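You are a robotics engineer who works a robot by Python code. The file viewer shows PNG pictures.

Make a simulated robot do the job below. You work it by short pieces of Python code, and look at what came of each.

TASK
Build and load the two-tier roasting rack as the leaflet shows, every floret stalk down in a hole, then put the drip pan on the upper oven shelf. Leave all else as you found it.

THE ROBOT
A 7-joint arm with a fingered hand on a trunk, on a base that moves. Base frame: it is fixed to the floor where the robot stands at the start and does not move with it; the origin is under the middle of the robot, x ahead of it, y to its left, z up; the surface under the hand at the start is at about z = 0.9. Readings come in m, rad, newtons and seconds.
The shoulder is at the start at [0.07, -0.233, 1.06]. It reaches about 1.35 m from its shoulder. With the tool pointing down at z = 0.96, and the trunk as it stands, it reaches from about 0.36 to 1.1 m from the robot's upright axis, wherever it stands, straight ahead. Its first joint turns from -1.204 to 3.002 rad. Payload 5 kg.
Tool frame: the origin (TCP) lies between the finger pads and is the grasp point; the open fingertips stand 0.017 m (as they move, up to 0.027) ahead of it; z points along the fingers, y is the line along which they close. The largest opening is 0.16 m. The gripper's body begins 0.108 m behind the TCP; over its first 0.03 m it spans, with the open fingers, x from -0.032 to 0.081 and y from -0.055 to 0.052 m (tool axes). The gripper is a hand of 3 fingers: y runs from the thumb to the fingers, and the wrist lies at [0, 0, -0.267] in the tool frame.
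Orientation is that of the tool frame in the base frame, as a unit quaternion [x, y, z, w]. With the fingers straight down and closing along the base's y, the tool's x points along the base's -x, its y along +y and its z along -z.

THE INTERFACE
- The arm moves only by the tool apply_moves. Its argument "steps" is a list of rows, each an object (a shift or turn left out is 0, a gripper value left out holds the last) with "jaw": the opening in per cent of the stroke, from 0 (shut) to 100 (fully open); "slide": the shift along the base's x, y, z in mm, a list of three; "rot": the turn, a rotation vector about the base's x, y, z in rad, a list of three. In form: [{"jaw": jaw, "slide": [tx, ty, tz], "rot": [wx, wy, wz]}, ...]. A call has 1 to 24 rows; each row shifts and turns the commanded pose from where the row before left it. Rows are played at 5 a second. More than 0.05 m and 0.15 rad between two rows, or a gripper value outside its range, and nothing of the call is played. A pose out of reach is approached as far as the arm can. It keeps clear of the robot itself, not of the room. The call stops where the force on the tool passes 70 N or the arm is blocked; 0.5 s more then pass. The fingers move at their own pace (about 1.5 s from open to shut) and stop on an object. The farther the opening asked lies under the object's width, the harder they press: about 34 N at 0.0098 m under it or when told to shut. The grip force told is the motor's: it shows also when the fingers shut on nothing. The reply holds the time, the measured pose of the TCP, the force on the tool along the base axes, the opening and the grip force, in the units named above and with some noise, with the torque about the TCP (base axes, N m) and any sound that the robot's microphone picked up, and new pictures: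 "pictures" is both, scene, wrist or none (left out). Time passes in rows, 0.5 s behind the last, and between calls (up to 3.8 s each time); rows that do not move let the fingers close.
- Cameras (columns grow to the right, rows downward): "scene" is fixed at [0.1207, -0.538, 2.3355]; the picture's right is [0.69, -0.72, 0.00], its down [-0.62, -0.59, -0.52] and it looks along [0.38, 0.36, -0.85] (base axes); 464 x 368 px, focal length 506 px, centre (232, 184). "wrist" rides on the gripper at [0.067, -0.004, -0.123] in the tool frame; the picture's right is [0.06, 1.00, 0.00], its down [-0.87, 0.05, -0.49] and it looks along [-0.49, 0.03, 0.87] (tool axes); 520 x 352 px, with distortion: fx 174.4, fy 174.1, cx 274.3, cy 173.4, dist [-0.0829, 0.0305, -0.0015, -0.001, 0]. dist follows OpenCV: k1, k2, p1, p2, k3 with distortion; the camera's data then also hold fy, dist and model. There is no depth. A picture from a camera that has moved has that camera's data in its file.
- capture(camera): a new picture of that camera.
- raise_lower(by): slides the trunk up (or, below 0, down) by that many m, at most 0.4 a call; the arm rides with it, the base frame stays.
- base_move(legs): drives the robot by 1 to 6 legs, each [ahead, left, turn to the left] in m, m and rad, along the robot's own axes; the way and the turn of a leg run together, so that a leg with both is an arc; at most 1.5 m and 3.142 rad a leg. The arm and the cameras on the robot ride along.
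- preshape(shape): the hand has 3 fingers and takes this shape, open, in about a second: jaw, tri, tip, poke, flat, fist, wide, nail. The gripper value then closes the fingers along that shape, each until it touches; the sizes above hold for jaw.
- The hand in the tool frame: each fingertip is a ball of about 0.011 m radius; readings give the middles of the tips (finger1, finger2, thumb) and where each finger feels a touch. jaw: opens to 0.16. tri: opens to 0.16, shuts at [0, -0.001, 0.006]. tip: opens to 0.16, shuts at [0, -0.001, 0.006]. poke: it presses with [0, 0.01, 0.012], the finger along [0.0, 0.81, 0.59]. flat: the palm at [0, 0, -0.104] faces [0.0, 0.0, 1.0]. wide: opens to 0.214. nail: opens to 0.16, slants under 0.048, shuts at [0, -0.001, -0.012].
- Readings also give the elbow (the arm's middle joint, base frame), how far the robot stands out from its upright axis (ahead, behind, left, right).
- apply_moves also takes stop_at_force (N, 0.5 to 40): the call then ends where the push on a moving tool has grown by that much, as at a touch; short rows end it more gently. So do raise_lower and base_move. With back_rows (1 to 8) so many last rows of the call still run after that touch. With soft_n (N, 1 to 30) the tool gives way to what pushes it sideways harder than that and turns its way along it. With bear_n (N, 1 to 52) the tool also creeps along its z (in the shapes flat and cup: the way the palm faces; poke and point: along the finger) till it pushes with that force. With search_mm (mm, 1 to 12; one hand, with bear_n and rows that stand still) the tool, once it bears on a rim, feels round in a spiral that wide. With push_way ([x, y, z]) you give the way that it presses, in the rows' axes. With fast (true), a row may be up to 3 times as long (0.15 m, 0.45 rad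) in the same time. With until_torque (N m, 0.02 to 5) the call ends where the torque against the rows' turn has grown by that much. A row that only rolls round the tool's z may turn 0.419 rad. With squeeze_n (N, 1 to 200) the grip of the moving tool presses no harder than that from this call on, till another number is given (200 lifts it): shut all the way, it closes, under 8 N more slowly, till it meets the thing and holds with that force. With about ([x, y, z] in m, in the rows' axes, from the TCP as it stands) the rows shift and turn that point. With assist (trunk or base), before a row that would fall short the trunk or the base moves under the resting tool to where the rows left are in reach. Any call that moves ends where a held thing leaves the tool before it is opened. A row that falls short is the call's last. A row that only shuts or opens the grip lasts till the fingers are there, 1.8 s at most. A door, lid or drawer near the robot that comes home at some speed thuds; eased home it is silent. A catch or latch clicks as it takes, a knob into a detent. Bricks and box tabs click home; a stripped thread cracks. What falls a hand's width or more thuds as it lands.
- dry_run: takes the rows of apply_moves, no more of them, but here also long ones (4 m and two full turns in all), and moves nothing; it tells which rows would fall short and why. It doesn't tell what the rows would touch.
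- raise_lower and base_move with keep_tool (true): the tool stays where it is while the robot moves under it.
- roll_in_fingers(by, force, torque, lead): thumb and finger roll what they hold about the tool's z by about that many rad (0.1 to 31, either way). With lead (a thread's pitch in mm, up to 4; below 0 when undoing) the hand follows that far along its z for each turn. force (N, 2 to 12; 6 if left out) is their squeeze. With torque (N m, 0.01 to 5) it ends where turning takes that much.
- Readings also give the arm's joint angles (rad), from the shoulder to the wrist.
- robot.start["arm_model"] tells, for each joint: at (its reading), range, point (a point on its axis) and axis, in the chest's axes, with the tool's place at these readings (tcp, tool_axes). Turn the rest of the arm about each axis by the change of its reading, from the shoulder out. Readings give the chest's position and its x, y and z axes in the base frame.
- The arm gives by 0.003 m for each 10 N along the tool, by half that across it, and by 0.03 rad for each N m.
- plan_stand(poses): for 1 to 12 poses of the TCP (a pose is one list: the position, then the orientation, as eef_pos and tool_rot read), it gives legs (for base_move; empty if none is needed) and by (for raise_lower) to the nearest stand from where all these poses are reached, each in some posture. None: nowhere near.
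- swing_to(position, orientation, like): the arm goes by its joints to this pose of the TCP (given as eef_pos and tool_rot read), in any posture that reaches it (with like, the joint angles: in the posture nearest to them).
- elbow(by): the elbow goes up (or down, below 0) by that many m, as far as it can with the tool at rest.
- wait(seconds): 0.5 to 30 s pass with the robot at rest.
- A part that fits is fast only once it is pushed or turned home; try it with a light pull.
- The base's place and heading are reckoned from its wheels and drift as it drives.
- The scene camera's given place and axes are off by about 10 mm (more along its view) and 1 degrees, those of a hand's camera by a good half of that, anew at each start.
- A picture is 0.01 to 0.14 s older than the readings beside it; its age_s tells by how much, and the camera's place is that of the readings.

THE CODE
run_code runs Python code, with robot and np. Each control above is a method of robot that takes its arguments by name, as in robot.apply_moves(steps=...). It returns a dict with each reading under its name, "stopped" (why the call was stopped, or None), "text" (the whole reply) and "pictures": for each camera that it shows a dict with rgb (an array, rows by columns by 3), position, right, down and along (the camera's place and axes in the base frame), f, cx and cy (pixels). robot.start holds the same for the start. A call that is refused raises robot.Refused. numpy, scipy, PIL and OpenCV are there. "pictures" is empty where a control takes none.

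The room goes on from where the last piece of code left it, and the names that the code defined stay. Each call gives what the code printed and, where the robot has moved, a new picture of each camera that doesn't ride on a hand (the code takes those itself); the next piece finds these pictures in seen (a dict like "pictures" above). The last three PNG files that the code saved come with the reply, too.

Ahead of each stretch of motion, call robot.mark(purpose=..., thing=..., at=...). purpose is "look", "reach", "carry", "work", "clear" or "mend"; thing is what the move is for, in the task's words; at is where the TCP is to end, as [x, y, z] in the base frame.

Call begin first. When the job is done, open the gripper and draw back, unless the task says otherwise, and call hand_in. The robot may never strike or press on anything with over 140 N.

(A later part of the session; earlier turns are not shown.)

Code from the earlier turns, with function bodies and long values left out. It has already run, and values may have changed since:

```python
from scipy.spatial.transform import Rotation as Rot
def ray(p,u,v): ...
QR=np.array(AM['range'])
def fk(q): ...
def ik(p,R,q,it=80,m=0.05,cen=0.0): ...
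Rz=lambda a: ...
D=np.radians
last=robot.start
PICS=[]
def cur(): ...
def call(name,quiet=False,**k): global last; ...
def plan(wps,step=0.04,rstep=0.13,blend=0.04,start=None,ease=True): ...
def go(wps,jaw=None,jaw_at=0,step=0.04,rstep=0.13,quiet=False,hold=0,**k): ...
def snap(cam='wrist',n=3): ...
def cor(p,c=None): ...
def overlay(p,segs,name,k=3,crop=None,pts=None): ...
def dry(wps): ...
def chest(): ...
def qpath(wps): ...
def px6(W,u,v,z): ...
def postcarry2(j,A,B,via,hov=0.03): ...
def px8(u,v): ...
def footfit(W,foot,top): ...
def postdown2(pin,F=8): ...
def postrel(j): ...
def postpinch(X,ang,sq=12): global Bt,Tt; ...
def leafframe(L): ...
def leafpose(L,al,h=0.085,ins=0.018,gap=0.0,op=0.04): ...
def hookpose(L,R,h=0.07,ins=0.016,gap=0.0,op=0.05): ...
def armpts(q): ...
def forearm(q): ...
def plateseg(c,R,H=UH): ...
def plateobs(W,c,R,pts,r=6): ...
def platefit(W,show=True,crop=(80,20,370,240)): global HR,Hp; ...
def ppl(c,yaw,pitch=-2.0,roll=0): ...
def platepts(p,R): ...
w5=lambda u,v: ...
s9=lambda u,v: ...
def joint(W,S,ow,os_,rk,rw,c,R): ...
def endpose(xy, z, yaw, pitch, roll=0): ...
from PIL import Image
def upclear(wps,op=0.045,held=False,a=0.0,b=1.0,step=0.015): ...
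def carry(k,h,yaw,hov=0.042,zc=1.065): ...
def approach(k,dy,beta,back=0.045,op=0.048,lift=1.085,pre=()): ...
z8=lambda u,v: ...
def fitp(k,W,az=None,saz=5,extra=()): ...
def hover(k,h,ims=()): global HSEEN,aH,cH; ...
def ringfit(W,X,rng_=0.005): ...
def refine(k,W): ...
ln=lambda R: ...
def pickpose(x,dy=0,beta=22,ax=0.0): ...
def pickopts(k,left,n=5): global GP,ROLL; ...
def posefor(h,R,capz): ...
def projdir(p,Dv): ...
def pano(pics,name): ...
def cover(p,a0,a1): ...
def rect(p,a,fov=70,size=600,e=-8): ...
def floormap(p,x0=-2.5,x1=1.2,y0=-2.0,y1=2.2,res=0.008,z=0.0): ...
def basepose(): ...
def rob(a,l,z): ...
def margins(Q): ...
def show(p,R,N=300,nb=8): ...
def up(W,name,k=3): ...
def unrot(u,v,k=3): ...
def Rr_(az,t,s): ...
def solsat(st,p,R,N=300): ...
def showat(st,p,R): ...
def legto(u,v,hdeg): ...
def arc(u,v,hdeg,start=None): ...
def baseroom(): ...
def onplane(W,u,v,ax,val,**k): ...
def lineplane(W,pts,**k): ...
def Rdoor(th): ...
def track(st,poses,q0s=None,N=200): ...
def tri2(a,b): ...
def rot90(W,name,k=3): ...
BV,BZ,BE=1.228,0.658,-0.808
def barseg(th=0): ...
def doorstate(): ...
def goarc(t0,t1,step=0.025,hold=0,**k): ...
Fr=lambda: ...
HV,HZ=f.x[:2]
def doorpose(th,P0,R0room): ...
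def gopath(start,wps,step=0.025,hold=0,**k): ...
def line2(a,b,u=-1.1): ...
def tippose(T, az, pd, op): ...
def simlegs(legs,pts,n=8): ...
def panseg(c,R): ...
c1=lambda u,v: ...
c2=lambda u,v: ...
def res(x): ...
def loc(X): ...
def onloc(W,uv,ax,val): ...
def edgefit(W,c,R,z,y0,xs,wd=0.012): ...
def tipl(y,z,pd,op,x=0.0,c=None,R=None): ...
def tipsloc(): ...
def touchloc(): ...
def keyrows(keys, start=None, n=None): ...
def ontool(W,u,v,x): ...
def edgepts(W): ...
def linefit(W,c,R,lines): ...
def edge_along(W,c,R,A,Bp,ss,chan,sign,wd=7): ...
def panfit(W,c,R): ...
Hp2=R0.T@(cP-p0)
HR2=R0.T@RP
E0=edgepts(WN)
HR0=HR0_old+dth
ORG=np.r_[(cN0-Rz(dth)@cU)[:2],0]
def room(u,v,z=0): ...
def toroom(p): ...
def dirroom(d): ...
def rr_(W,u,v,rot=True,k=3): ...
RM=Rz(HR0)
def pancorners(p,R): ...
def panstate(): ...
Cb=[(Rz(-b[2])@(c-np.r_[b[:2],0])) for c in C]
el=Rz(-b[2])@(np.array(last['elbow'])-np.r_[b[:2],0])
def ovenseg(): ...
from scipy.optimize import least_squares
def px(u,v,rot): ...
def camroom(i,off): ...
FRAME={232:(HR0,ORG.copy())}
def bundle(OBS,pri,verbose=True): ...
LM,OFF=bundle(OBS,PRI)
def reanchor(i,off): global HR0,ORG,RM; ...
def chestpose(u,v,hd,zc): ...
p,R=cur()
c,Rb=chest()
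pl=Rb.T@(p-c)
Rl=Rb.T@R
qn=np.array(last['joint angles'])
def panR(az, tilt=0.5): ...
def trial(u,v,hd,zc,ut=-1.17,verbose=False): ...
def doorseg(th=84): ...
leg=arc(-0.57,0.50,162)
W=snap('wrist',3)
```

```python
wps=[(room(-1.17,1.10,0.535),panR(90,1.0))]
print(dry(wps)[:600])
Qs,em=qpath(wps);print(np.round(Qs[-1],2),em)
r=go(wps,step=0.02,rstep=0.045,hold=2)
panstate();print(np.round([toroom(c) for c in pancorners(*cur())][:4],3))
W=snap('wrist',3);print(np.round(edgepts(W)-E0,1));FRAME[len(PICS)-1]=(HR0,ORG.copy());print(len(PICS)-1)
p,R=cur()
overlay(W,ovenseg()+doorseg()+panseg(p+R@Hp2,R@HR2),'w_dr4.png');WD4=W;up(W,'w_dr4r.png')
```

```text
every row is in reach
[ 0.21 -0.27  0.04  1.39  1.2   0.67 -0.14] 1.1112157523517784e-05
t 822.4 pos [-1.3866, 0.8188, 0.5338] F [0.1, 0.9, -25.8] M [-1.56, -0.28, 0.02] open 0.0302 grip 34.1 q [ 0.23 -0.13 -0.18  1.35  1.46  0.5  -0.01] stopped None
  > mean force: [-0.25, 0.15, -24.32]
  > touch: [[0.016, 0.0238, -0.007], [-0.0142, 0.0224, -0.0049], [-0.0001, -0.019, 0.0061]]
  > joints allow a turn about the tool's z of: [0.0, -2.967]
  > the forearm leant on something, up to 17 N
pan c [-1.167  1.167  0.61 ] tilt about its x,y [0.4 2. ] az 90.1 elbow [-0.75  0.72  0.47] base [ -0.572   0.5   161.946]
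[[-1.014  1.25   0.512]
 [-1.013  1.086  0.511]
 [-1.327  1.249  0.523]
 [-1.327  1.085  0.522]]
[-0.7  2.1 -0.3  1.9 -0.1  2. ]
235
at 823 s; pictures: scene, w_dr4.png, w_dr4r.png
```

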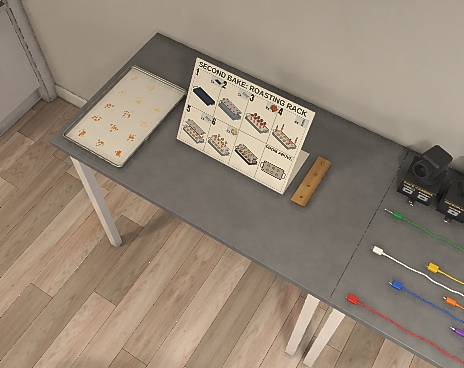

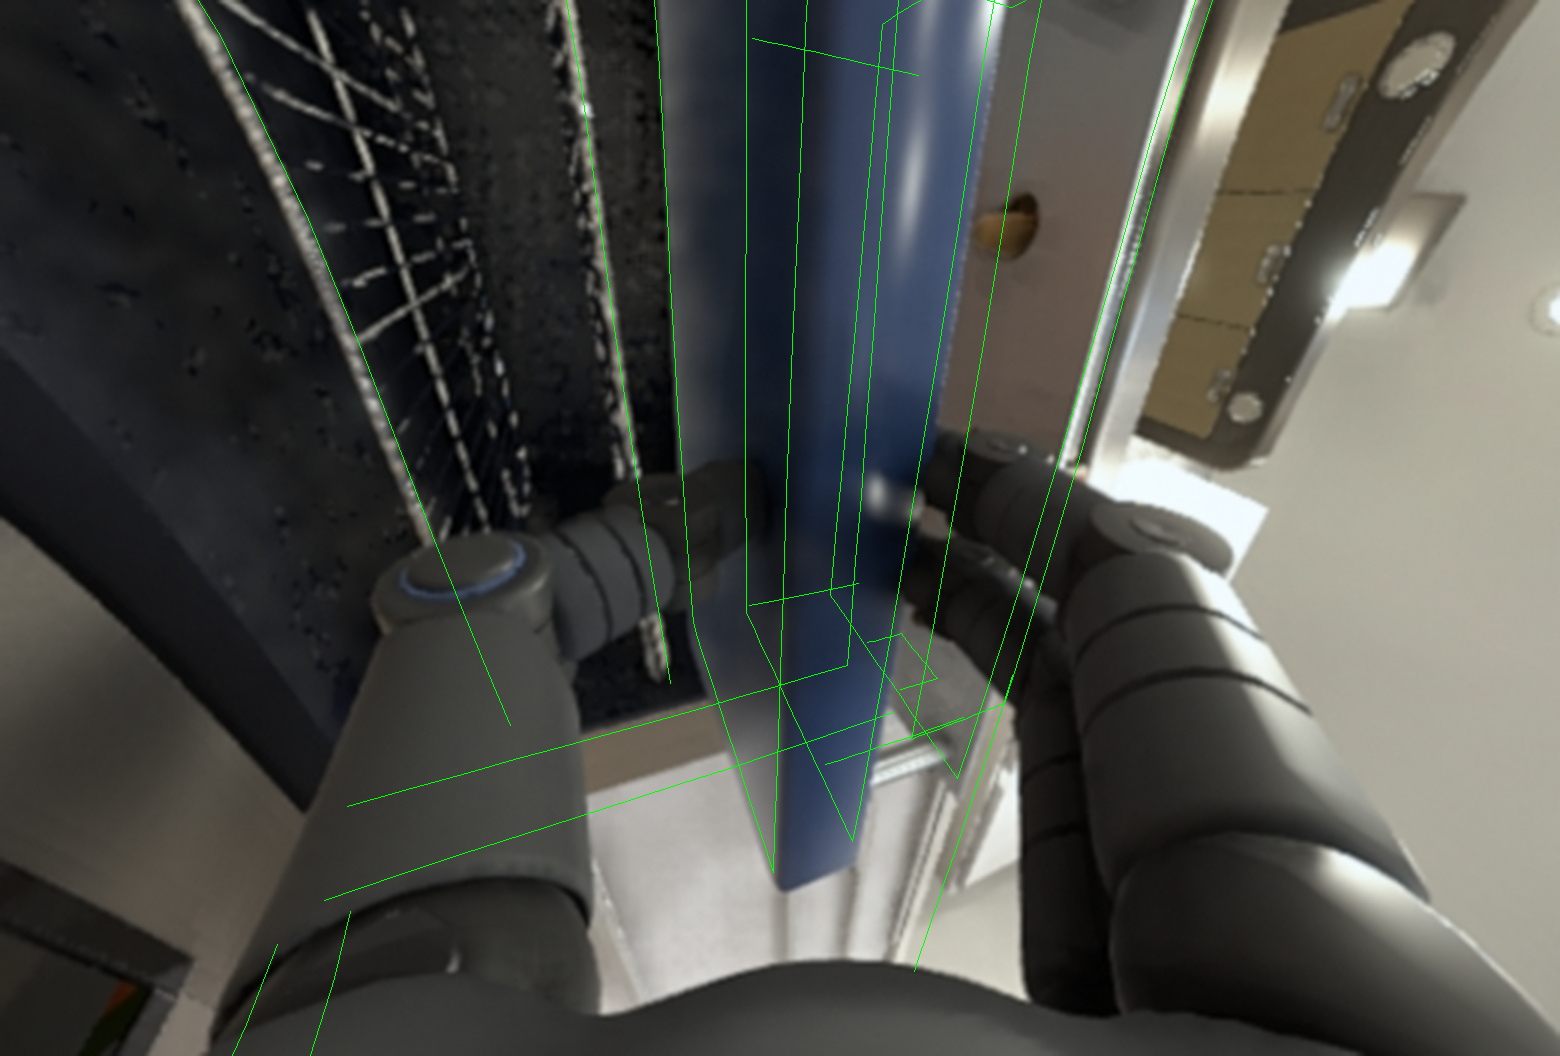

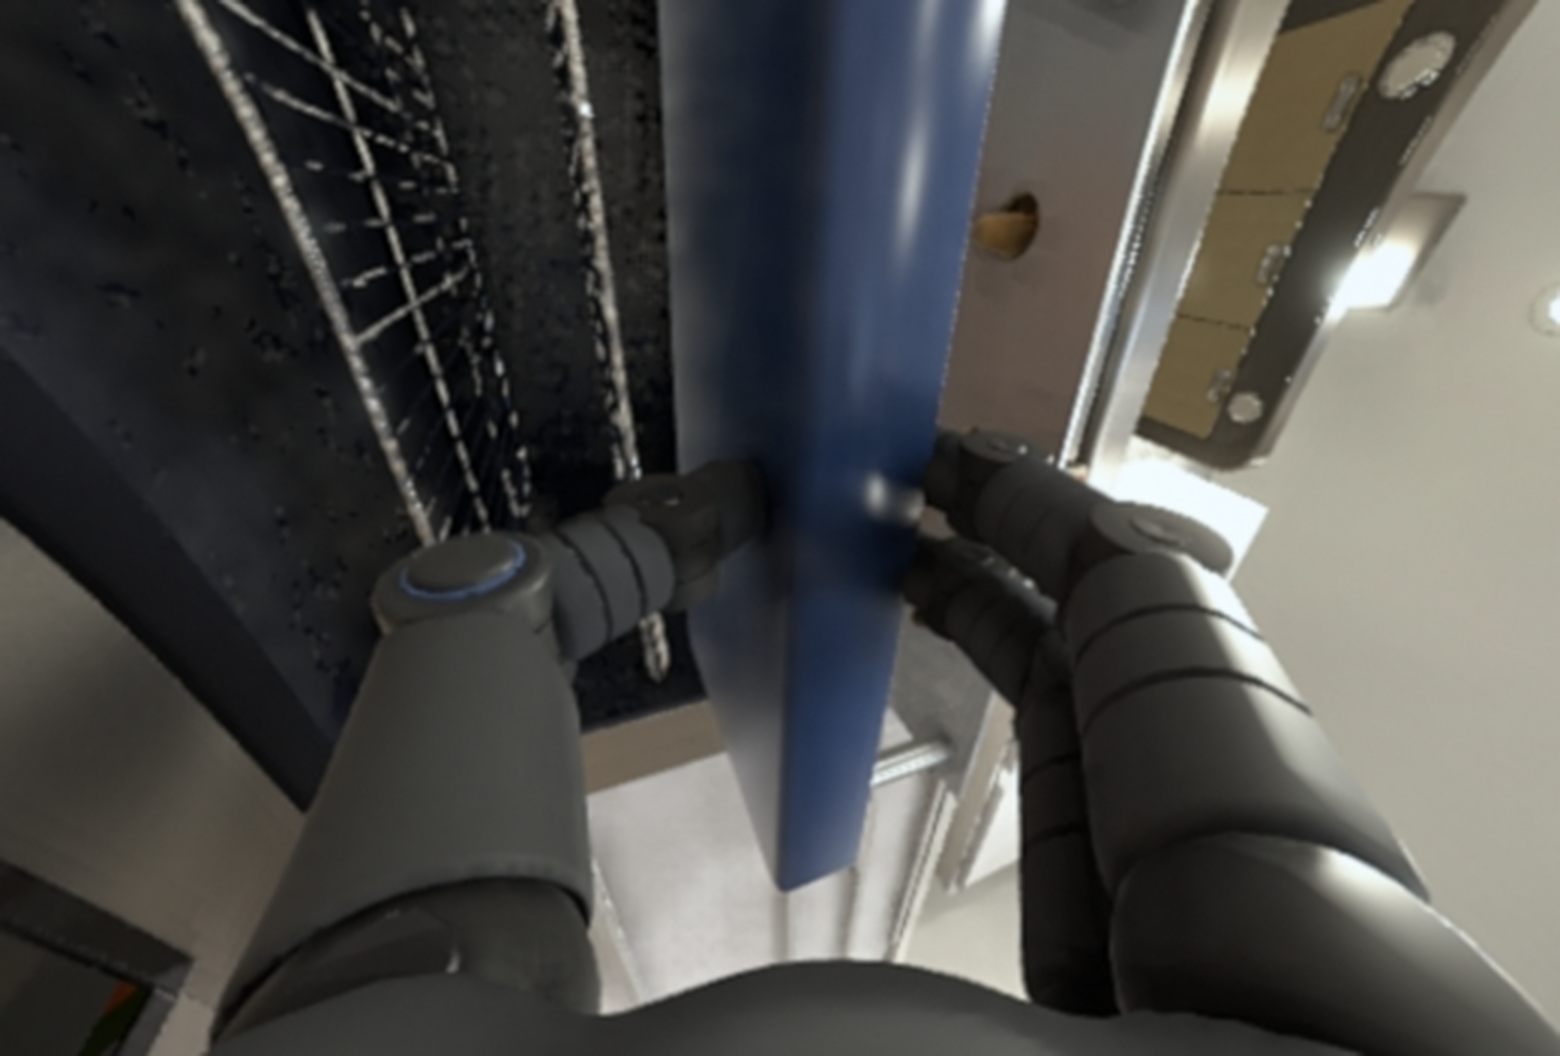

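```python
print(last['text'])
qn=np.array(last['joint angles']);P=armpts(qn);print(np.round([toroom(x) for x in P],3))
b=basepose();print(np.round([Rz(-b[2])@(x-np.r_[b[:2],0]) for x in P],3))
print(dry([(room(-1.17,1.33,0.535),panR(90,1.0))])[:800])
r=robot.capture(camera='scene');print([k for k in r])
Image.fromarray(robot.start['pictures']['scene']['rgb']).resize((1392,1104),Image.LANCZOS).save('s_start_big.png')
```

```text
time_s: 822.4
eef_pos: [-1.3866, 0.8188, 0.5338]
tool_rot: [-0.05, 0.547, 0.829, -0.104]
wrist_force: [0.1, 0.9, -25.8]
mean force: [-0.25, 0.15, -24.32]
moment: [-1.56, -0.28, 0.02]
opening: 0.0302
grip_force: 34.1
shape: tip
fingertips: [[0.0145, 0.0212, 0.0061], [-0.0148, 0.0184, 0.0044], [-0.0007, -0.0258, 0.003]]
touch: [[0.016, 0.0238, -0.007], [-0.0142, 0.0224, -0.0049], [-0.0001, -0.019, 0.0061]]
joint angles: [0.232, -0.134, -0.182, 1.347, 1.456, 0.496, -0.007]
elbow: [-0.8876, 0.5399, 0.4674]
joints allow a turn about the tool's z of: [0.0, -2.967]
the forearm leant on something, up to 17 N
trunk travel left (down, up): [-0.389, 0.551]
robot x, y, heading: [-0.6703, 0.3686, 3.051]
stands out: [0.8, 0.28, 0.28, 0.417]
chest position: [-0.6746, 0.3716, 0.9965]
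chest axes: [[-0.996, 0.089, -0.0051], [-0.089, -0.996, 0.003], [-0.0048, 0.0034, 1.0]]
[[-0.595  0.659  0.997]
 [-0.568  0.742  0.997]
 [-0.611  0.733  0.835]
 [-0.748  0.716  0.465]
 [-1.171  0.758  0.439]
 [-1.172  0.852  0.431]
 [-1.171  0.902  0.453]]
[[ 0.071 -0.143  0.997]
 [ 0.071 -0.231  0.997]
 [ 0.109 -0.209  0.835]
 [ 0.234 -0.15   0.465]
 [ 0.649 -0.059  0.439]
 [ 0.679 -0.148  0.431]
 [ 0.694 -0.196  0.453]]
every row is in reach
['stopped', 'text', 'taken', 'pictures']
at 823 s; pictures: scene, s_start_big.png
```

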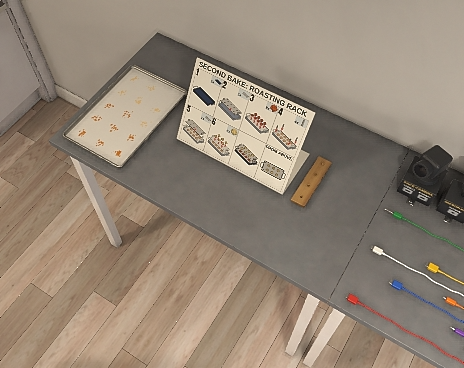

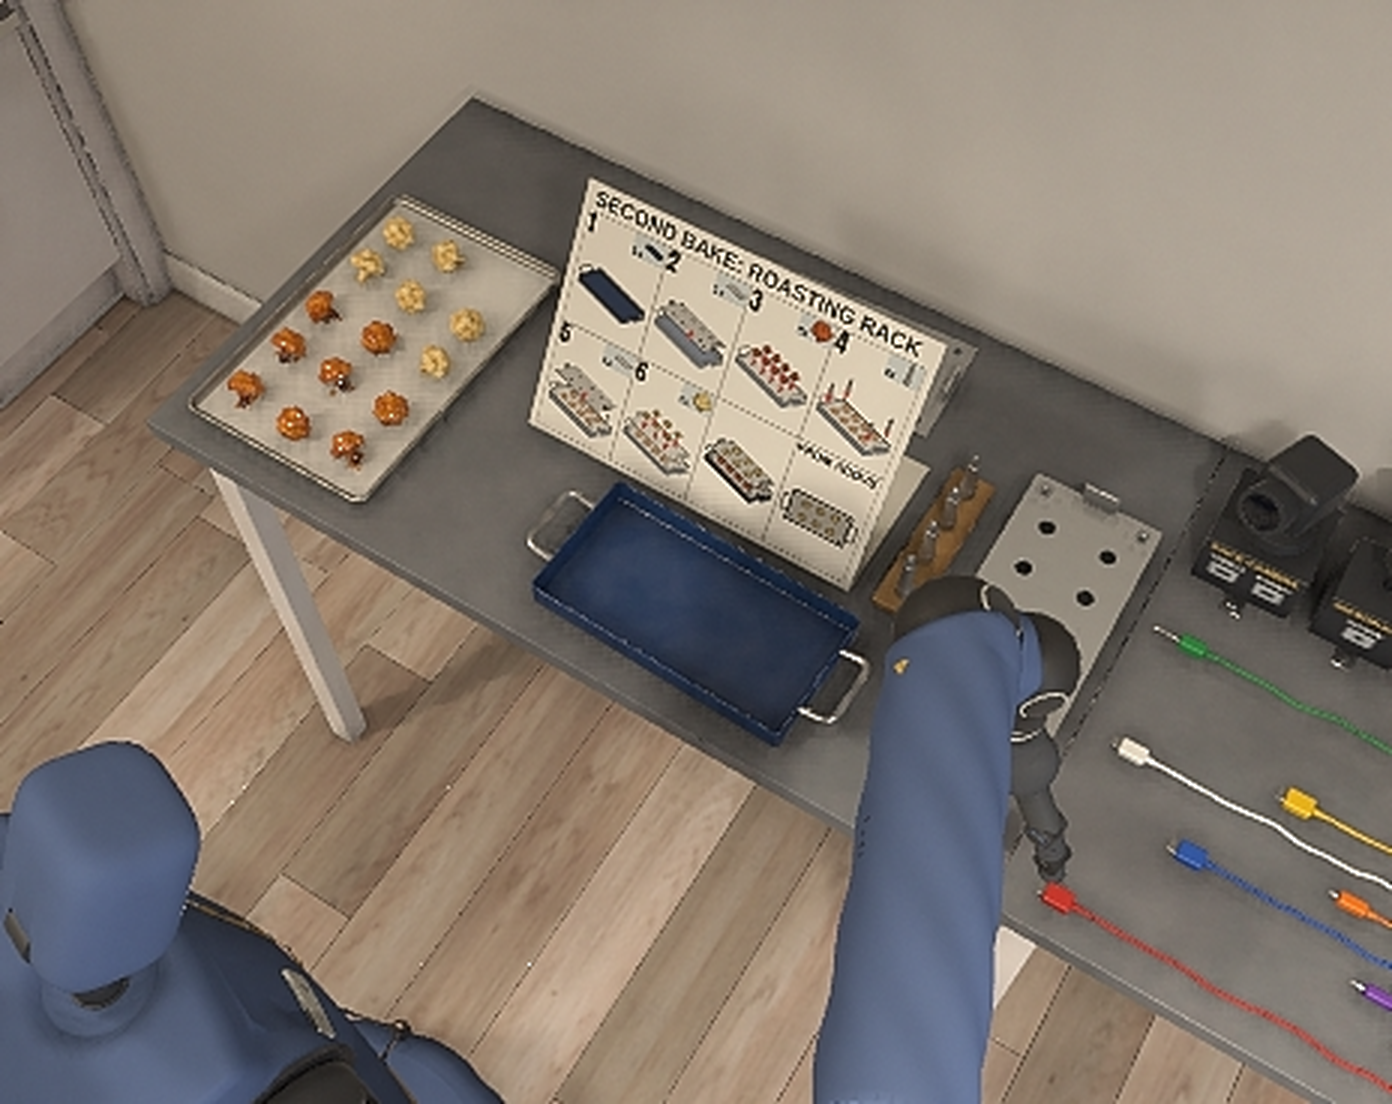

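```python
p,R=cur()
r=go([(p+RM@[0,0.075,0.0],R)],step=0.018,rstep=0.045,hold=2)
panstate();print(np.round([toroom(c) for c in pancorners(*cur())][:4],3))
W=snap('wrist',3);print(np.round(edgepts(W)-E0,1));FRAME[len(PICS)-1]=(HR0,ORG.copy());print(len(PICS)-1)
p,R=cur()
overlay(W,ovenseg()[:3]+panseg(p+R@Hp2,R@HR2),'w_dr5.png');WD5=W;up(W,'w_dr5r.png')
```

```text
t 824.8 pos [-1.4041, 0.8907, 0.5335] F [0.3, -0.7, -24.0] M [-1.61, -0.35, 0.02] open 0.0302 grip 33.7 q [ 0.25 -0.12 -0.03  1.35  1.29  0.52 -0.05] stopped None
  > mean force: [-0.43, -0.05, -24.89]
  > touch: [[0.0147, 0.0232, -0.0056], [-0.015, 0.0216, -0.0055], [-0.0004, -0.019, 0.0058]]
  > joints allow a turn about the tool's z of: [0.0, -2.967]
pan c [-1.17  1.24  0.61] tilt about its x,y [0.7 0.6] az 90.1 elbow [-0.75  0.73  0.46] base [ -0.572   0.5   161.946]
[[-1.014  1.324  0.516]
 [-1.014  1.16   0.514]
 [-1.328  1.323  0.52 ]
 [-1.328  1.159  0.518]]
[-0.6  2.2 -0.2  1.9  9.2  1.3]
236
at 825 s; pictures: scene, w_dr5.png, w_dr5r.png
```

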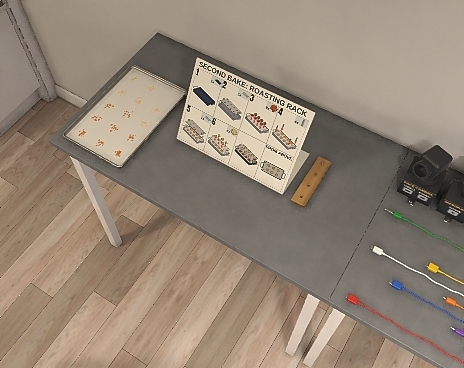

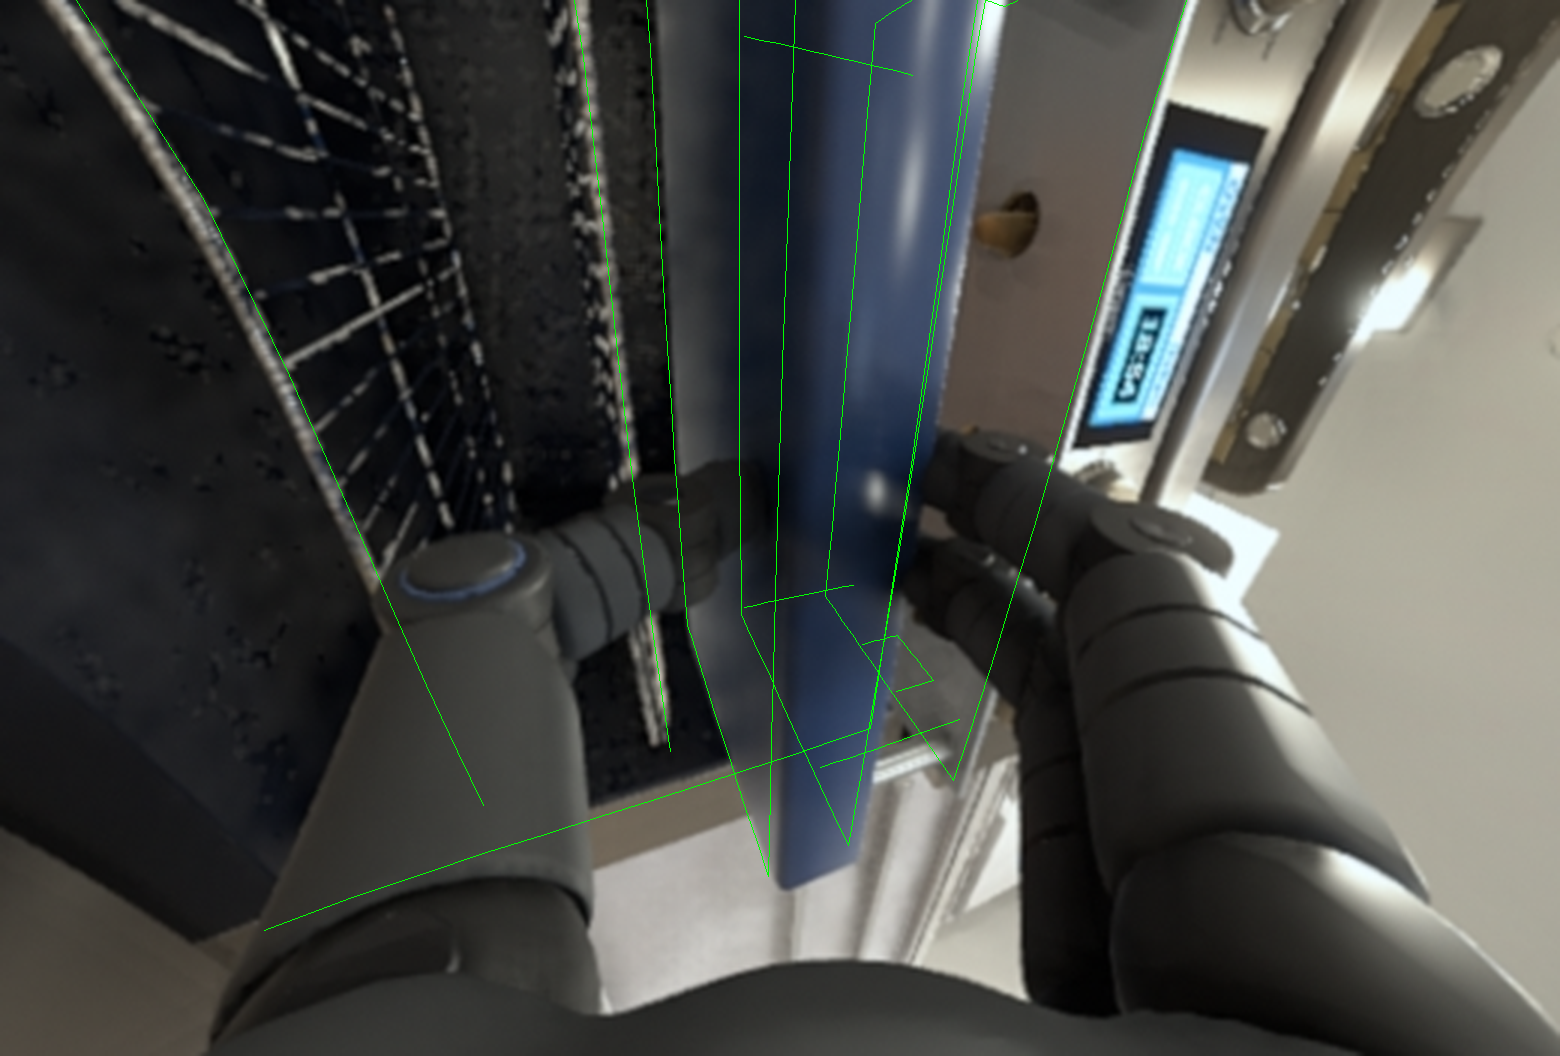

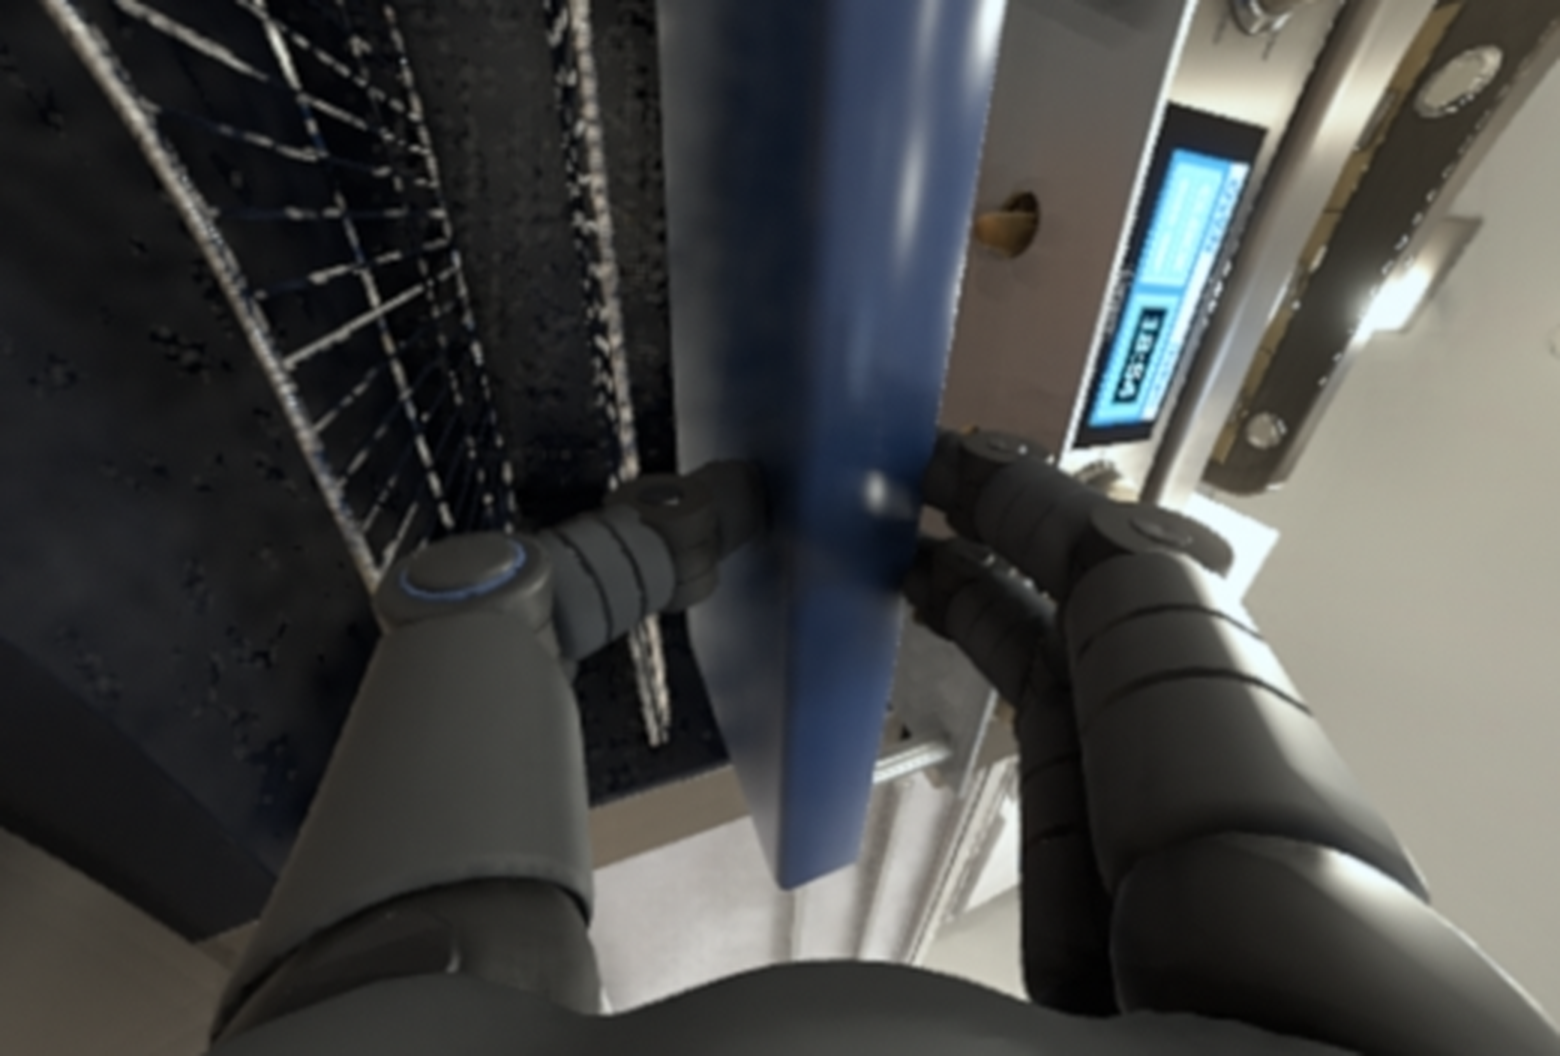

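```python
from scipy.ndimage import map_coordinates,gaussian_filter
def ridge(W,pts3,n=10,hw=2.0):
    g=gaussian_filter(np.asarray(W['rgb'],float).mean(2),0.5);P=(np.array(pts3,float)+0.5)/3-0.5;out=[]
    for a,b in zip(P[:-1],P[1:]):
        d=(b-a)/np.linalg.norm(b-a);nn=np.array([d[1],-d[0]])
        for s in(0.25,0.75):
            c=a+(b-a)*s;ts=np.linspace(-hw,hw,17)
            pr=np.mean([map_coordinates(g,(c[None]+k*d+ts[:,None]*nn).T[::-1],order=1,mode='nearest') for k in np.linspace(-5,5,11)],0)
            w=np.clip(pr-(pr.max()+pr.min())/2,0,None);out.append(c+nn*(w@ts)/w.sum())
    return np.array(out)
LN={236:dict(U=[[(578,0),(590,120),(602,240),(615,360),(629,465)],[(649,630),(662,735)]],L=[[(55,0),(135,110),(205,225),(272,360),(325,470),(370,575)]]),
235:dict(U=[[(567,0),(583,110),(600,250),(618,380),(633,465)]],L=[[(185,0),(250,130),(310,250),(370,390),(426,535)]]),
234:dict(U=[[(526,315),(540,410),(555,510)],[(585,680),(612,850)]],L=[[(402,320),(410,430),(419,535)]]),
233:dict(U=[[(477,0),(497,150),(527,345)]],L=[[(312,0),(345,180),(369,350)]])}
RP={i:{k:np.concatenate([ridge(PICS[i],s) for s in v]) for k,v in d.items()} for i,d in LN.items()}
def fitbars(ids,ptilt=1.0,same=True):
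    def f(x):
        vU,zU,vL,zL,yaw,dv,dy,rx,ry,rz=x;r=[]
        for i in ids:
            c=camroom(i,np.zeros(3));Rc_=np.array([c['right'],c['down'],c['along']]);Rc_=Rot.from_rotvec([rx,ry,rz]).as_matrix()@Rc_;c['right'],c['down'],c['along']=Rc_
            for k,(v,z) in dict(U=(vU,zU),L=(vL,zL)).items():
                y=yaw+(dy if i<234 else 0);v=v+(dv if i<234 else 0)
                n=np.cross([np.cos(y),np.sin(y),0],np.array([-1.17,v,z])-c['position']);n/=np.linalg.norm(n)
                r+=[n@ray(c,*uv)*174/0.3 for uv in RP[i][k]]
        r+=[dv/0.01,dy/D(1),rx/D(ptilt),ry/D(ptilt),rz/D(ptilt),(vU-vL)/(0.0005 if same else 0.05)]
        return np.array(r)
    s=least_squares(f,[1.357,.497,1.357,.358,0,0,0,0,0,0],loss='soft_l1');sd=np.sqrt(np.diag(np.linalg.inv(s.jac.T@s.jac)))
    print(np.round(s.x[:4],4),'yaw %.2f dv %.4f dy %.2f'%(np.degrees(s.x[4]),s.x[5],np.degrees(s.x[6])),'camrot',np.round(np.degrees(s.x[7:]),2),'rms %.2f'%(np.std(s.fun)*0.3),'sd',np.round(sd[:4],4));return s.x
fitbars([233,234,235,236]);fitbars([233,234,235,236],same=False);fitbars([234,235,236]);fitbars([233,234,235,236],0.01);fitbars([235,236],0.01)
c=cor(WD5);print(toroom(c['position']))
# pan's far bottom edge and near bottom edge
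p,R=cur();Rp=R@HR2;cp=p+R@Hp2
for nm,y,pts in (('far',.0815,[(659,0),(666,150),(672,300),(677,430),(690,625)]),('nearbot',-.0815,[(825,0),(812,250),(790,650),(780,880)]),('nearrim',-.0815,[(1003,0),(972,230),(940,420),(890,690),(857,860)])):
    o=[]
    for uv in pts:
        d=Rp.T@ray(c,*px(*uv,False));a=Rp.T@(c['position']-cp);X=a+d*(y-a[1])/d[1];o.append(np.r_[X[0],X[2],toroom(cp+Rp@X)[2]])
    print(nm,np.round(o,4).tolist())
```

```text
[1.3553 0.4976 1.3554 0.3564] yaw 2.28 dv -0.0032 dy -0.29 camrot [-0.95 -0.01 -0.43] rms 0.16 sd [0.003  0.0005 0.003  0.0011]
[1.3525 0.4972 1.3567 0.3555] yaw 2.19 dv -0.0027 dy -0.27 camrot [-0.86  0.02 -0.38] rms 0.16 sd [0.0096 0.0014 0.0052 0.003 ]
[1.3541 0.4978 1.3541 0.3572] yaw 2.45 dv 0.0000 dy -0.00 camrot [-1.07 -0.02 -0.53] rms 0.16 sd [0.0032 0.0006 0.0032 0.0013]
[1.3524 0.4965 1.3525 0.3558] yaw 1.35 dv 0.0032 dy -0.21 camrot [-0. -0. -0.] rms 0.19 sd [0.0028 0.0002 0.0028 0.0011]
[1.358  0.4968 1.358  0.3536] yaw 1.29 dv -0.0000 dy -0.00 camrot [-0. -0. -0.] rms 0.20 sd [0.0046 0.0003 0.0046 0.0018]
[-1.237   1.0589  0.479 ]
far [[-0.1432, -0.0884, 0.5242], [-0.0955, -0.0888, 0.5232], [-0.036, -0.0895, 0.522], [0.0275, -0.0906, 0.5201], [0.1574, -0.0911, 0.5183]]
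nearbot [[-0.1004, -0.0879, 0.5223], [-0.0639, -0.0878, 0.522], [0.0358, -0.0881, 0.5206], [0.1635, -0.0876, 0.5197]]
nearrim [[-0.1071, -0.0534, 0.5569], [-0.0701, -0.0516, 0.5582], [-0.0281, -0.0515, 0.5579], [0.0651, -0.0515, 0.5569], [0.1737, -0.0511, 0.5561]]
at 825 s; pictures: none, as the robot has not moved
```

```python
p,R=cur();print(toroom(p))
tgt=(room(-1.172,1.318,0.5265),panR(91.5,0.7))
print(dry([tgt])[:300])
r=go([tgt],step=0.018,rstep=0.045,hold=2,stop_at_force=6)
panstate();print(np.round(toroom(cur()[0]),4),np.round([toroom(c) for c in pancorners(*cur())][:4],3))
W=snap('wrist',3);print(np.round(edgepts(W)-E0,1));FRAME[len(PICS)-1]=(HR0,ORG.copy());print(len(PICS)-1)
def shelfseg():
    y=D(1.6);return [[room(-1.17+s*np.cos(y),1.355+s*np.sin(y),z) for s in np.linspace(-0.38,0.31,12)] for z in(0.497,0.356)]
p,R=cur()
overlay(W,shelfseg(),'w_dr6.png');WD6=W
```

```text
[-1.1711  1.1728  0.5335]
every row is in reach
t 832.6 pos [-1.4367, 1.0331, 0.5278] F [-0.3, 0.1, -25.2] M [-1.55, -0.35, 0.0] open 0.0302 grip 33.7 q [ 0.32 -0.02  0.13  1.24  1.1   0.48 -0.03] stopped None
  > mean force: [-0.23, 0.15, -24.8]
  > touch: [[0.0142, 0.0241, -0.0059], [-0.0153, 0.0216, -0.0055], [-0.0003, -0.0186, 0.0058]]
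  > joints allow a turn about the tool's z of: [1.396, -3.142]
pan c [-1.174  1.386  0.605] tilt about its x,y [ 0.9 -0.9] az 91.4 elbow [-0.77  0.8   0.48] base [ -0.572   0.5   161.946]
[-1.1712  1.3189  0.5278] [[-1.017  1.473  0.515]
 [-1.013  1.309  0.513]
 [-1.331  1.466  0.51 ]
 [-1.327  1.302  0.508]]
[0.4 3.1 0.4 2.8 0.4 2.4]
237
at 833 s; pictures: scene, w_dr6.png
```

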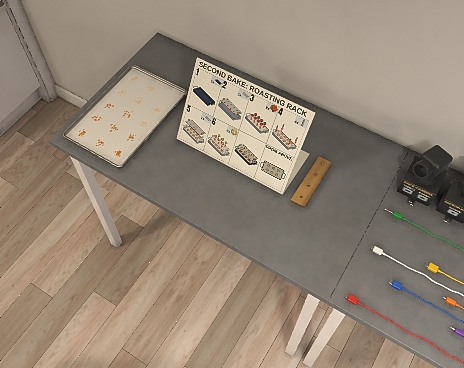

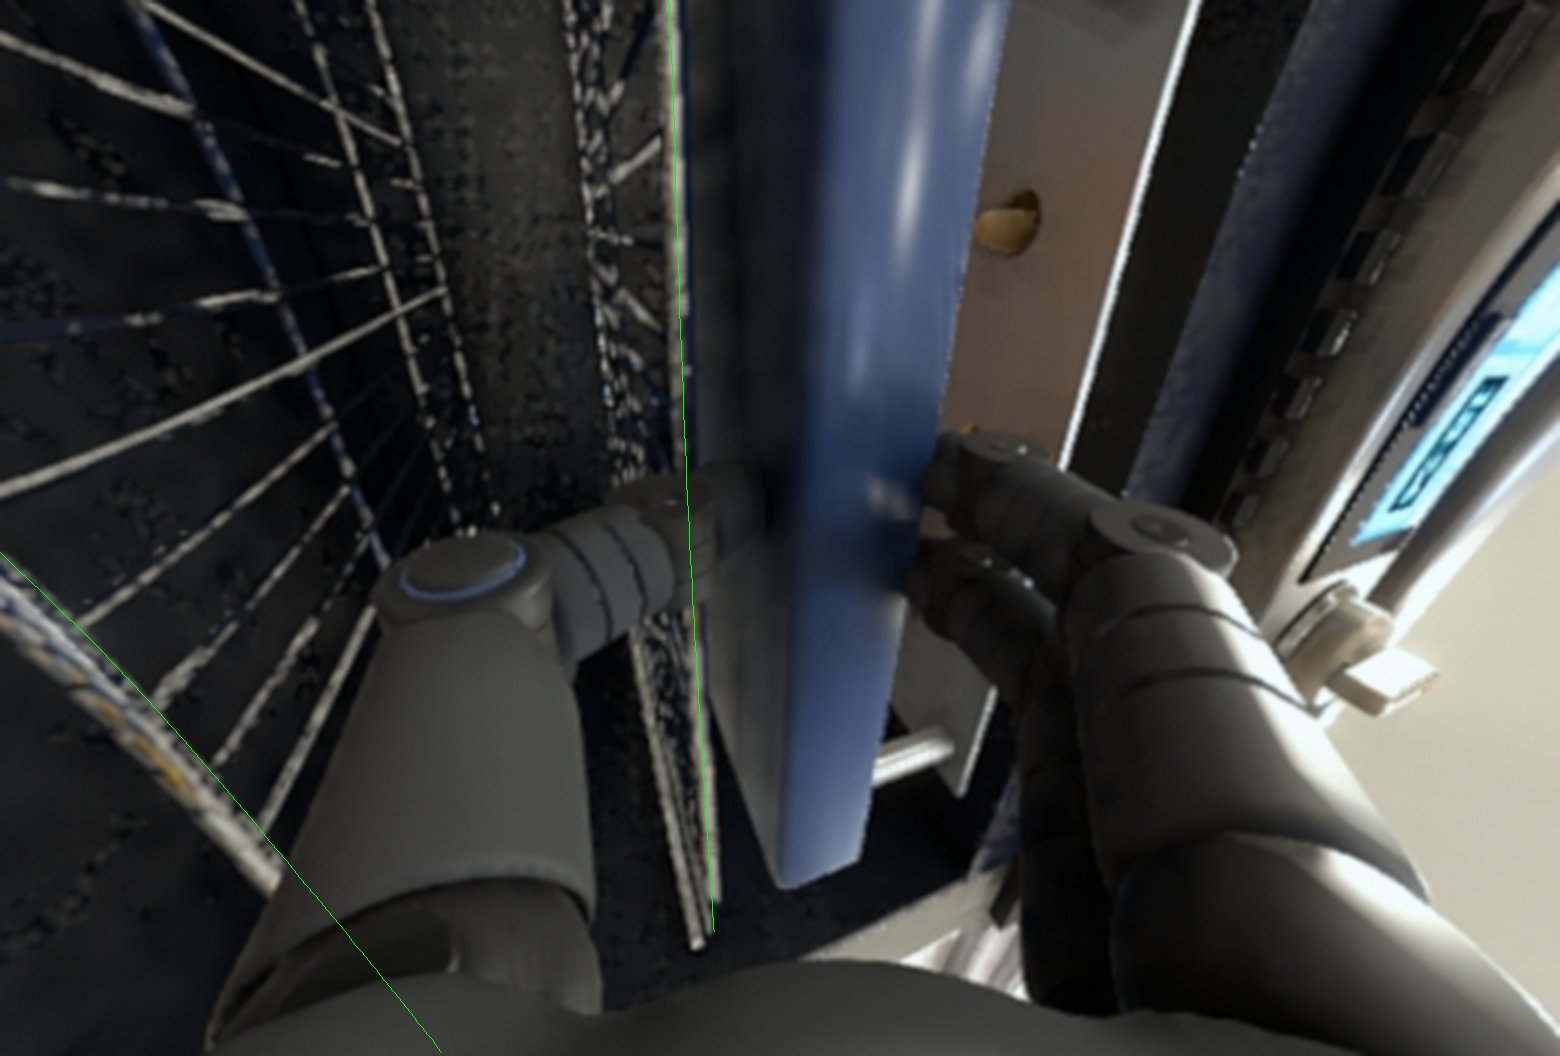

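```python
RP[237]=dict(U=np.concatenate([ridge(WD6,[(671,0),(675,150),(680,300),(684,420)],hw=3),ridge(WD6,[(700,680),(706,780),(714,890)],hw=2.5)]),L=(np.array([(5,592),(80,664),(160,745),(220,815),(268,876)])+0.5)/3-0.5)
x=fitbars([233,234,235,236,237]);x2=fitbars([233,234,235,236,237],same=False);x3=fitbars([233,234,235,236,237],0.01);x4=fitbars([235,236,237],0.3,same=False)
p,R=cur();T=[toroom(p+R@np.array(t)) for t in last['fingertips']];print(np.round(T,4))
c=cor(WD6);Rp=R@HR2;cp=p+R@Hp2
for nm,y,pts in (('nearbot',-.0815,[(828,0),(812,250),(790,650),(781,880)]),('nearrim',-.0815,[(1007,0),(975,230),(941,420),(891,690),(859,858)])):
    o=[]
    for uv in pts:
        d=Rp.T@ray(c,*px(*uv,False));a=Rp.T@(c['position']-cp);X=a+d*(y-a[1])/d[1];o.append(np.r_[X[0],X[2],toroom(cp+Rp@X)[2]])
    print(nm,np.round(o,4).tolist())
```

```text
[1.3503 0.4966 1.3502 0.3569] yaw 0.99 dv 0.0027 dy 0.02 camrot [-0.22 -0.03 -0.06] rms 0.34 sd [0.0012 0.0003 0.0011 0.0005]
[1.3592 0.4985 1.3488 0.3594] yaw 1.88 dv -0.0016 dy -0.21 camrot [-0.96 -0.11 -0.48] rms 0.31 sd [0.0043 0.0009 0.0012 0.0013]
[1.3495 0.4963 1.3494 0.3568] yaw 0.94 dv 0.0036 dy -0.06 camrot [-0. -0.  0.] rms 0.33 sd [0.0009 0.0002 0.0008 0.0005]
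[1.3626 0.5001 1.3463 0.3614] yaw 0.95 dv -0.0000 dy -0.00 camrot [-0.04 -0.47 -0.25] rms 0.36 sd [0.007  0.0021 0.0021 0.0025]
[[-1.186   1.3155  0.5494]
 [-1.1567  1.3159  0.5467]
 [-1.1704  1.3321  0.5054]]
nearbot [[-0.1021, -0.0882, 0.5137], [-0.065, -0.0887, 0.5137], [0.036, -0.0892, 0.5147], [0.1664, -0.0885, 0.5174]]
nearrim [[-0.1087, -0.0531, 0.5487], [-0.0713, -0.0514, 0.5509], [-0.0288, -0.0518, 0.5512], [0.0658, -0.0518, 0.5526], [0.1751, -0.0511, 0.5549]]
at 833 s; pictures: none, as the robot has not moved
```

```python
def rel(dv,dz,pitch=0,roll=0,du=0,n=1,hold=0,jaw=None,**k):
    # shifts in mm along room axes (oven-square), pitch>0 lifts the far side, roll>0 lifts the left side
    Mo=RM@Rz(D(1.4));row={'slide':[float(x) for x in Mo@np.array([du,dv,dz])/n],'rot':[float(x) for x in Mo@np.array([D(pitch),D(roll),0])/n]}
    if jaw is not None: row['jaw']=jaw
    r=call('apply_moves',quiet=True,steps=[row]*n+[{'slide':[0,0,0]}]*hold,**k);ovst();return r
def ovst():
    p,R=cur();Rp=R@HR2
    print('TCP',np.round(toroom(p),4),'F',np.round(dirroom(last.get('mean force',last['wrist_force'])),1),'M',np.round(dirroom(last['moment']),2),'tilt',np.round(np.degrees([np.arcsin(Rp[2,1]),-np.arcsin(Rp[2,0])]),1),'open',last['opening'],last['grip_force'],'stopped',last['stopped'])
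    for l in last['text'].split('\n'):
        if l.startswith(('touch','sound','heard','out of')) or 'leant' in l or 'thud' in l or 'click' in l:print('  >',l)
rel(-1,-13,pitch=-0.8,roll=0.7,n=5,hold=3)
```

```text
TCP [-1.1715  1.3181  0.5167] F [  0.3   0.3 -20.6] M [-1.41 -0.09 -0.04] tilt [ 0.7 -0.3] open 0.0298 33.8 stopped None
  > touch: [[0.0157, 0.024, -0.0062], [-0.0151, 0.0224, -0.0049], [-0.0006, -0.0181, 0.0062]]
at 835 s; pictures: scene
```

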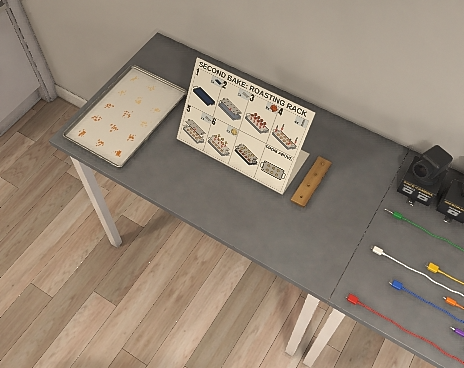

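```python
rel(-1,-4.5,pitch=-2.8,roll=0.2,n=4,hold=3)
W=snap('wrist',2);print(np.round(edgepts(W)-E0,1));FRAME[len(PICS)-1]=(HR0,ORG.copy());overlay(W,shelfseg(),'w_dr7.png')
```

```text
TCP [-1.172   1.318   0.5153] F [-0.5  2.2 -7.9] M [-0.6  -0.15 -0.05] tilt [-1.   0.3] open 0.029 34.4 stopped None
  > touch: [[0.0153, 0.0213, -0.0021], [-0.0149, 0.0181, -0.0001], [0.0004, -0.017, 0.0062]]
[3.9 4.  3.8 3.8 3.8 4. ]
at 837 s; pictures: scene, w_dr7.png
```

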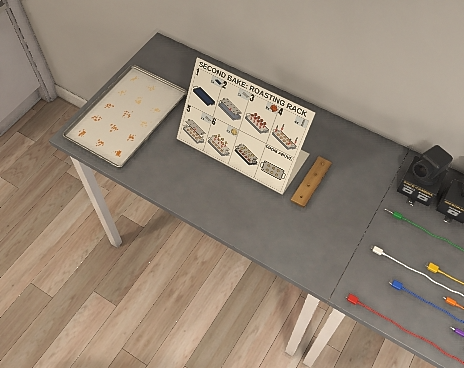

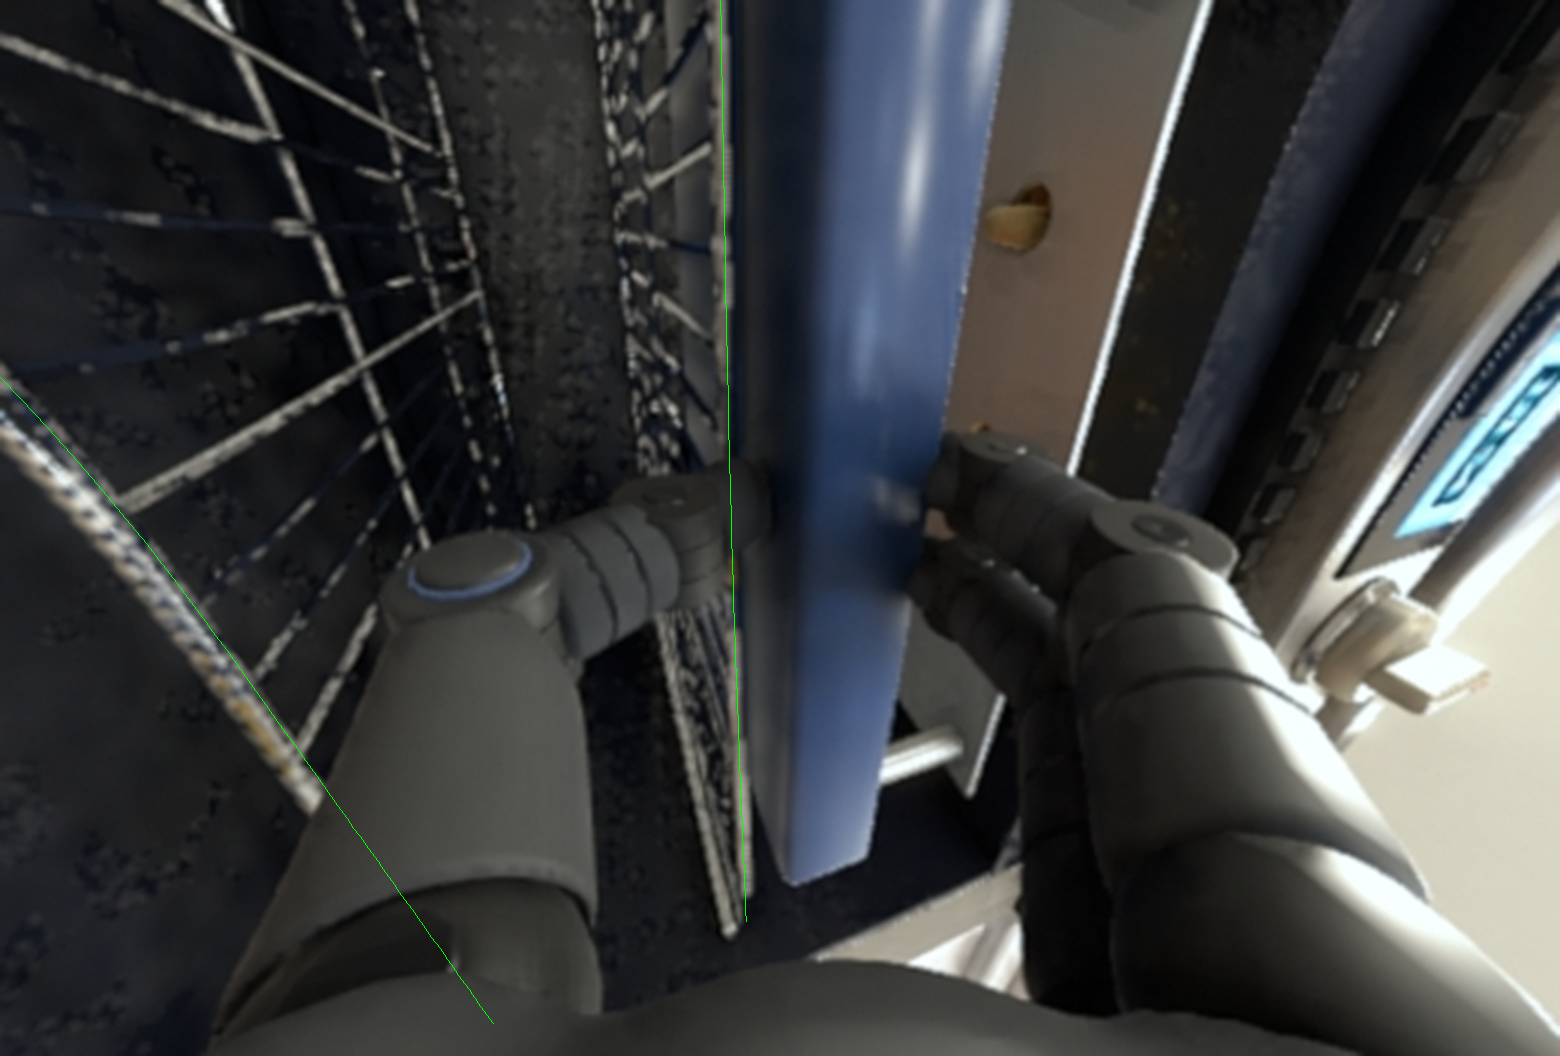

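```python
seen_=set()
for P_ in PICS:
    t=np.round(P_['tips'],3);k=round(float(t[2,1]),2)
    if k not in seen_: seen_.add(k);print(t.tolist())
```

```text
[[0.014, 0.09, 0.007], [-0.014, 0.09, 0.007], [-0.0, -0.091, 0.004]]
[[0.015, 0.033, 0.006], [-0.016, 0.033, 0.006], [-0.0, -0.038, 0.005]]
[[0.015, 0.01, 0.006], [-0.016, 0.01, 0.006], [0.0, -0.01, 0.004]]
[[0.015, 0.045, 0.006], [-0.015, 0.043, 0.006], [-0.0, -0.046, 0.005]]
[[0.015, 0.027, 0.006], [-0.015, 0.031, 0.006], [0.0, -0.029, 0.005]]
[[0.015, 0.026, 0.006], [-0.015, 0.026, 0.006], [0.0, -0.023, 0.004]]
[[0.014, 0.058, 0.007], [-0.015, 0.058, 0.007], [0.0, -0.06, 0.006]]
[[0.014, 0.07, 0.007], [-0.015, 0.07, 0.007], [-0.0, -0.072, 0.005]]
at 837 s; pictures: none, as the robot has not moved
```

```python
Mo=RM@Rz(D(1.4))
rows=[{'slide':[float(x) for x in Mo@np.array([0,-0.3,-0.7])],'rot':[float(x) for x in Mo@np.array([D(-0.5),0,0])]}]*2
robot.mark(purpose='clear',thing='drip pan on the upper oven shelf',at=[float(x) for x in cur()[0]])
rows+=[{'jaw':24},{'jaw':38},{'slide':[0,0,0]},{'slide':[0,0,0]}]
r=call('apply_moves',quiet=True,steps=rows);ovst()
p,R=cur();print(np.round([toroom(p+R@np.array(t)) for t in last['fingertips']],4))
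W=snap('wrist',3);FRAME[len(PICS)-1]=(HR0,ORG.copy());overlay(W,shelfseg(),'w_dr8.png');WD8=W
```

```text
TCP [-1.1729  1.3171  0.51  ] F [-0.2  0.4  0.3] M [ 0.03 -0.05  0.  ] tilt [-3.2  0.5] open 0.0605 0.1 stopped None
[[-1.188   1.3098  0.5507]
 [-1.1573  1.3097  0.5511]
 [-1.1738  1.3352  0.4715]]
at 840 s; pictures: scene, w_dr8.png
```

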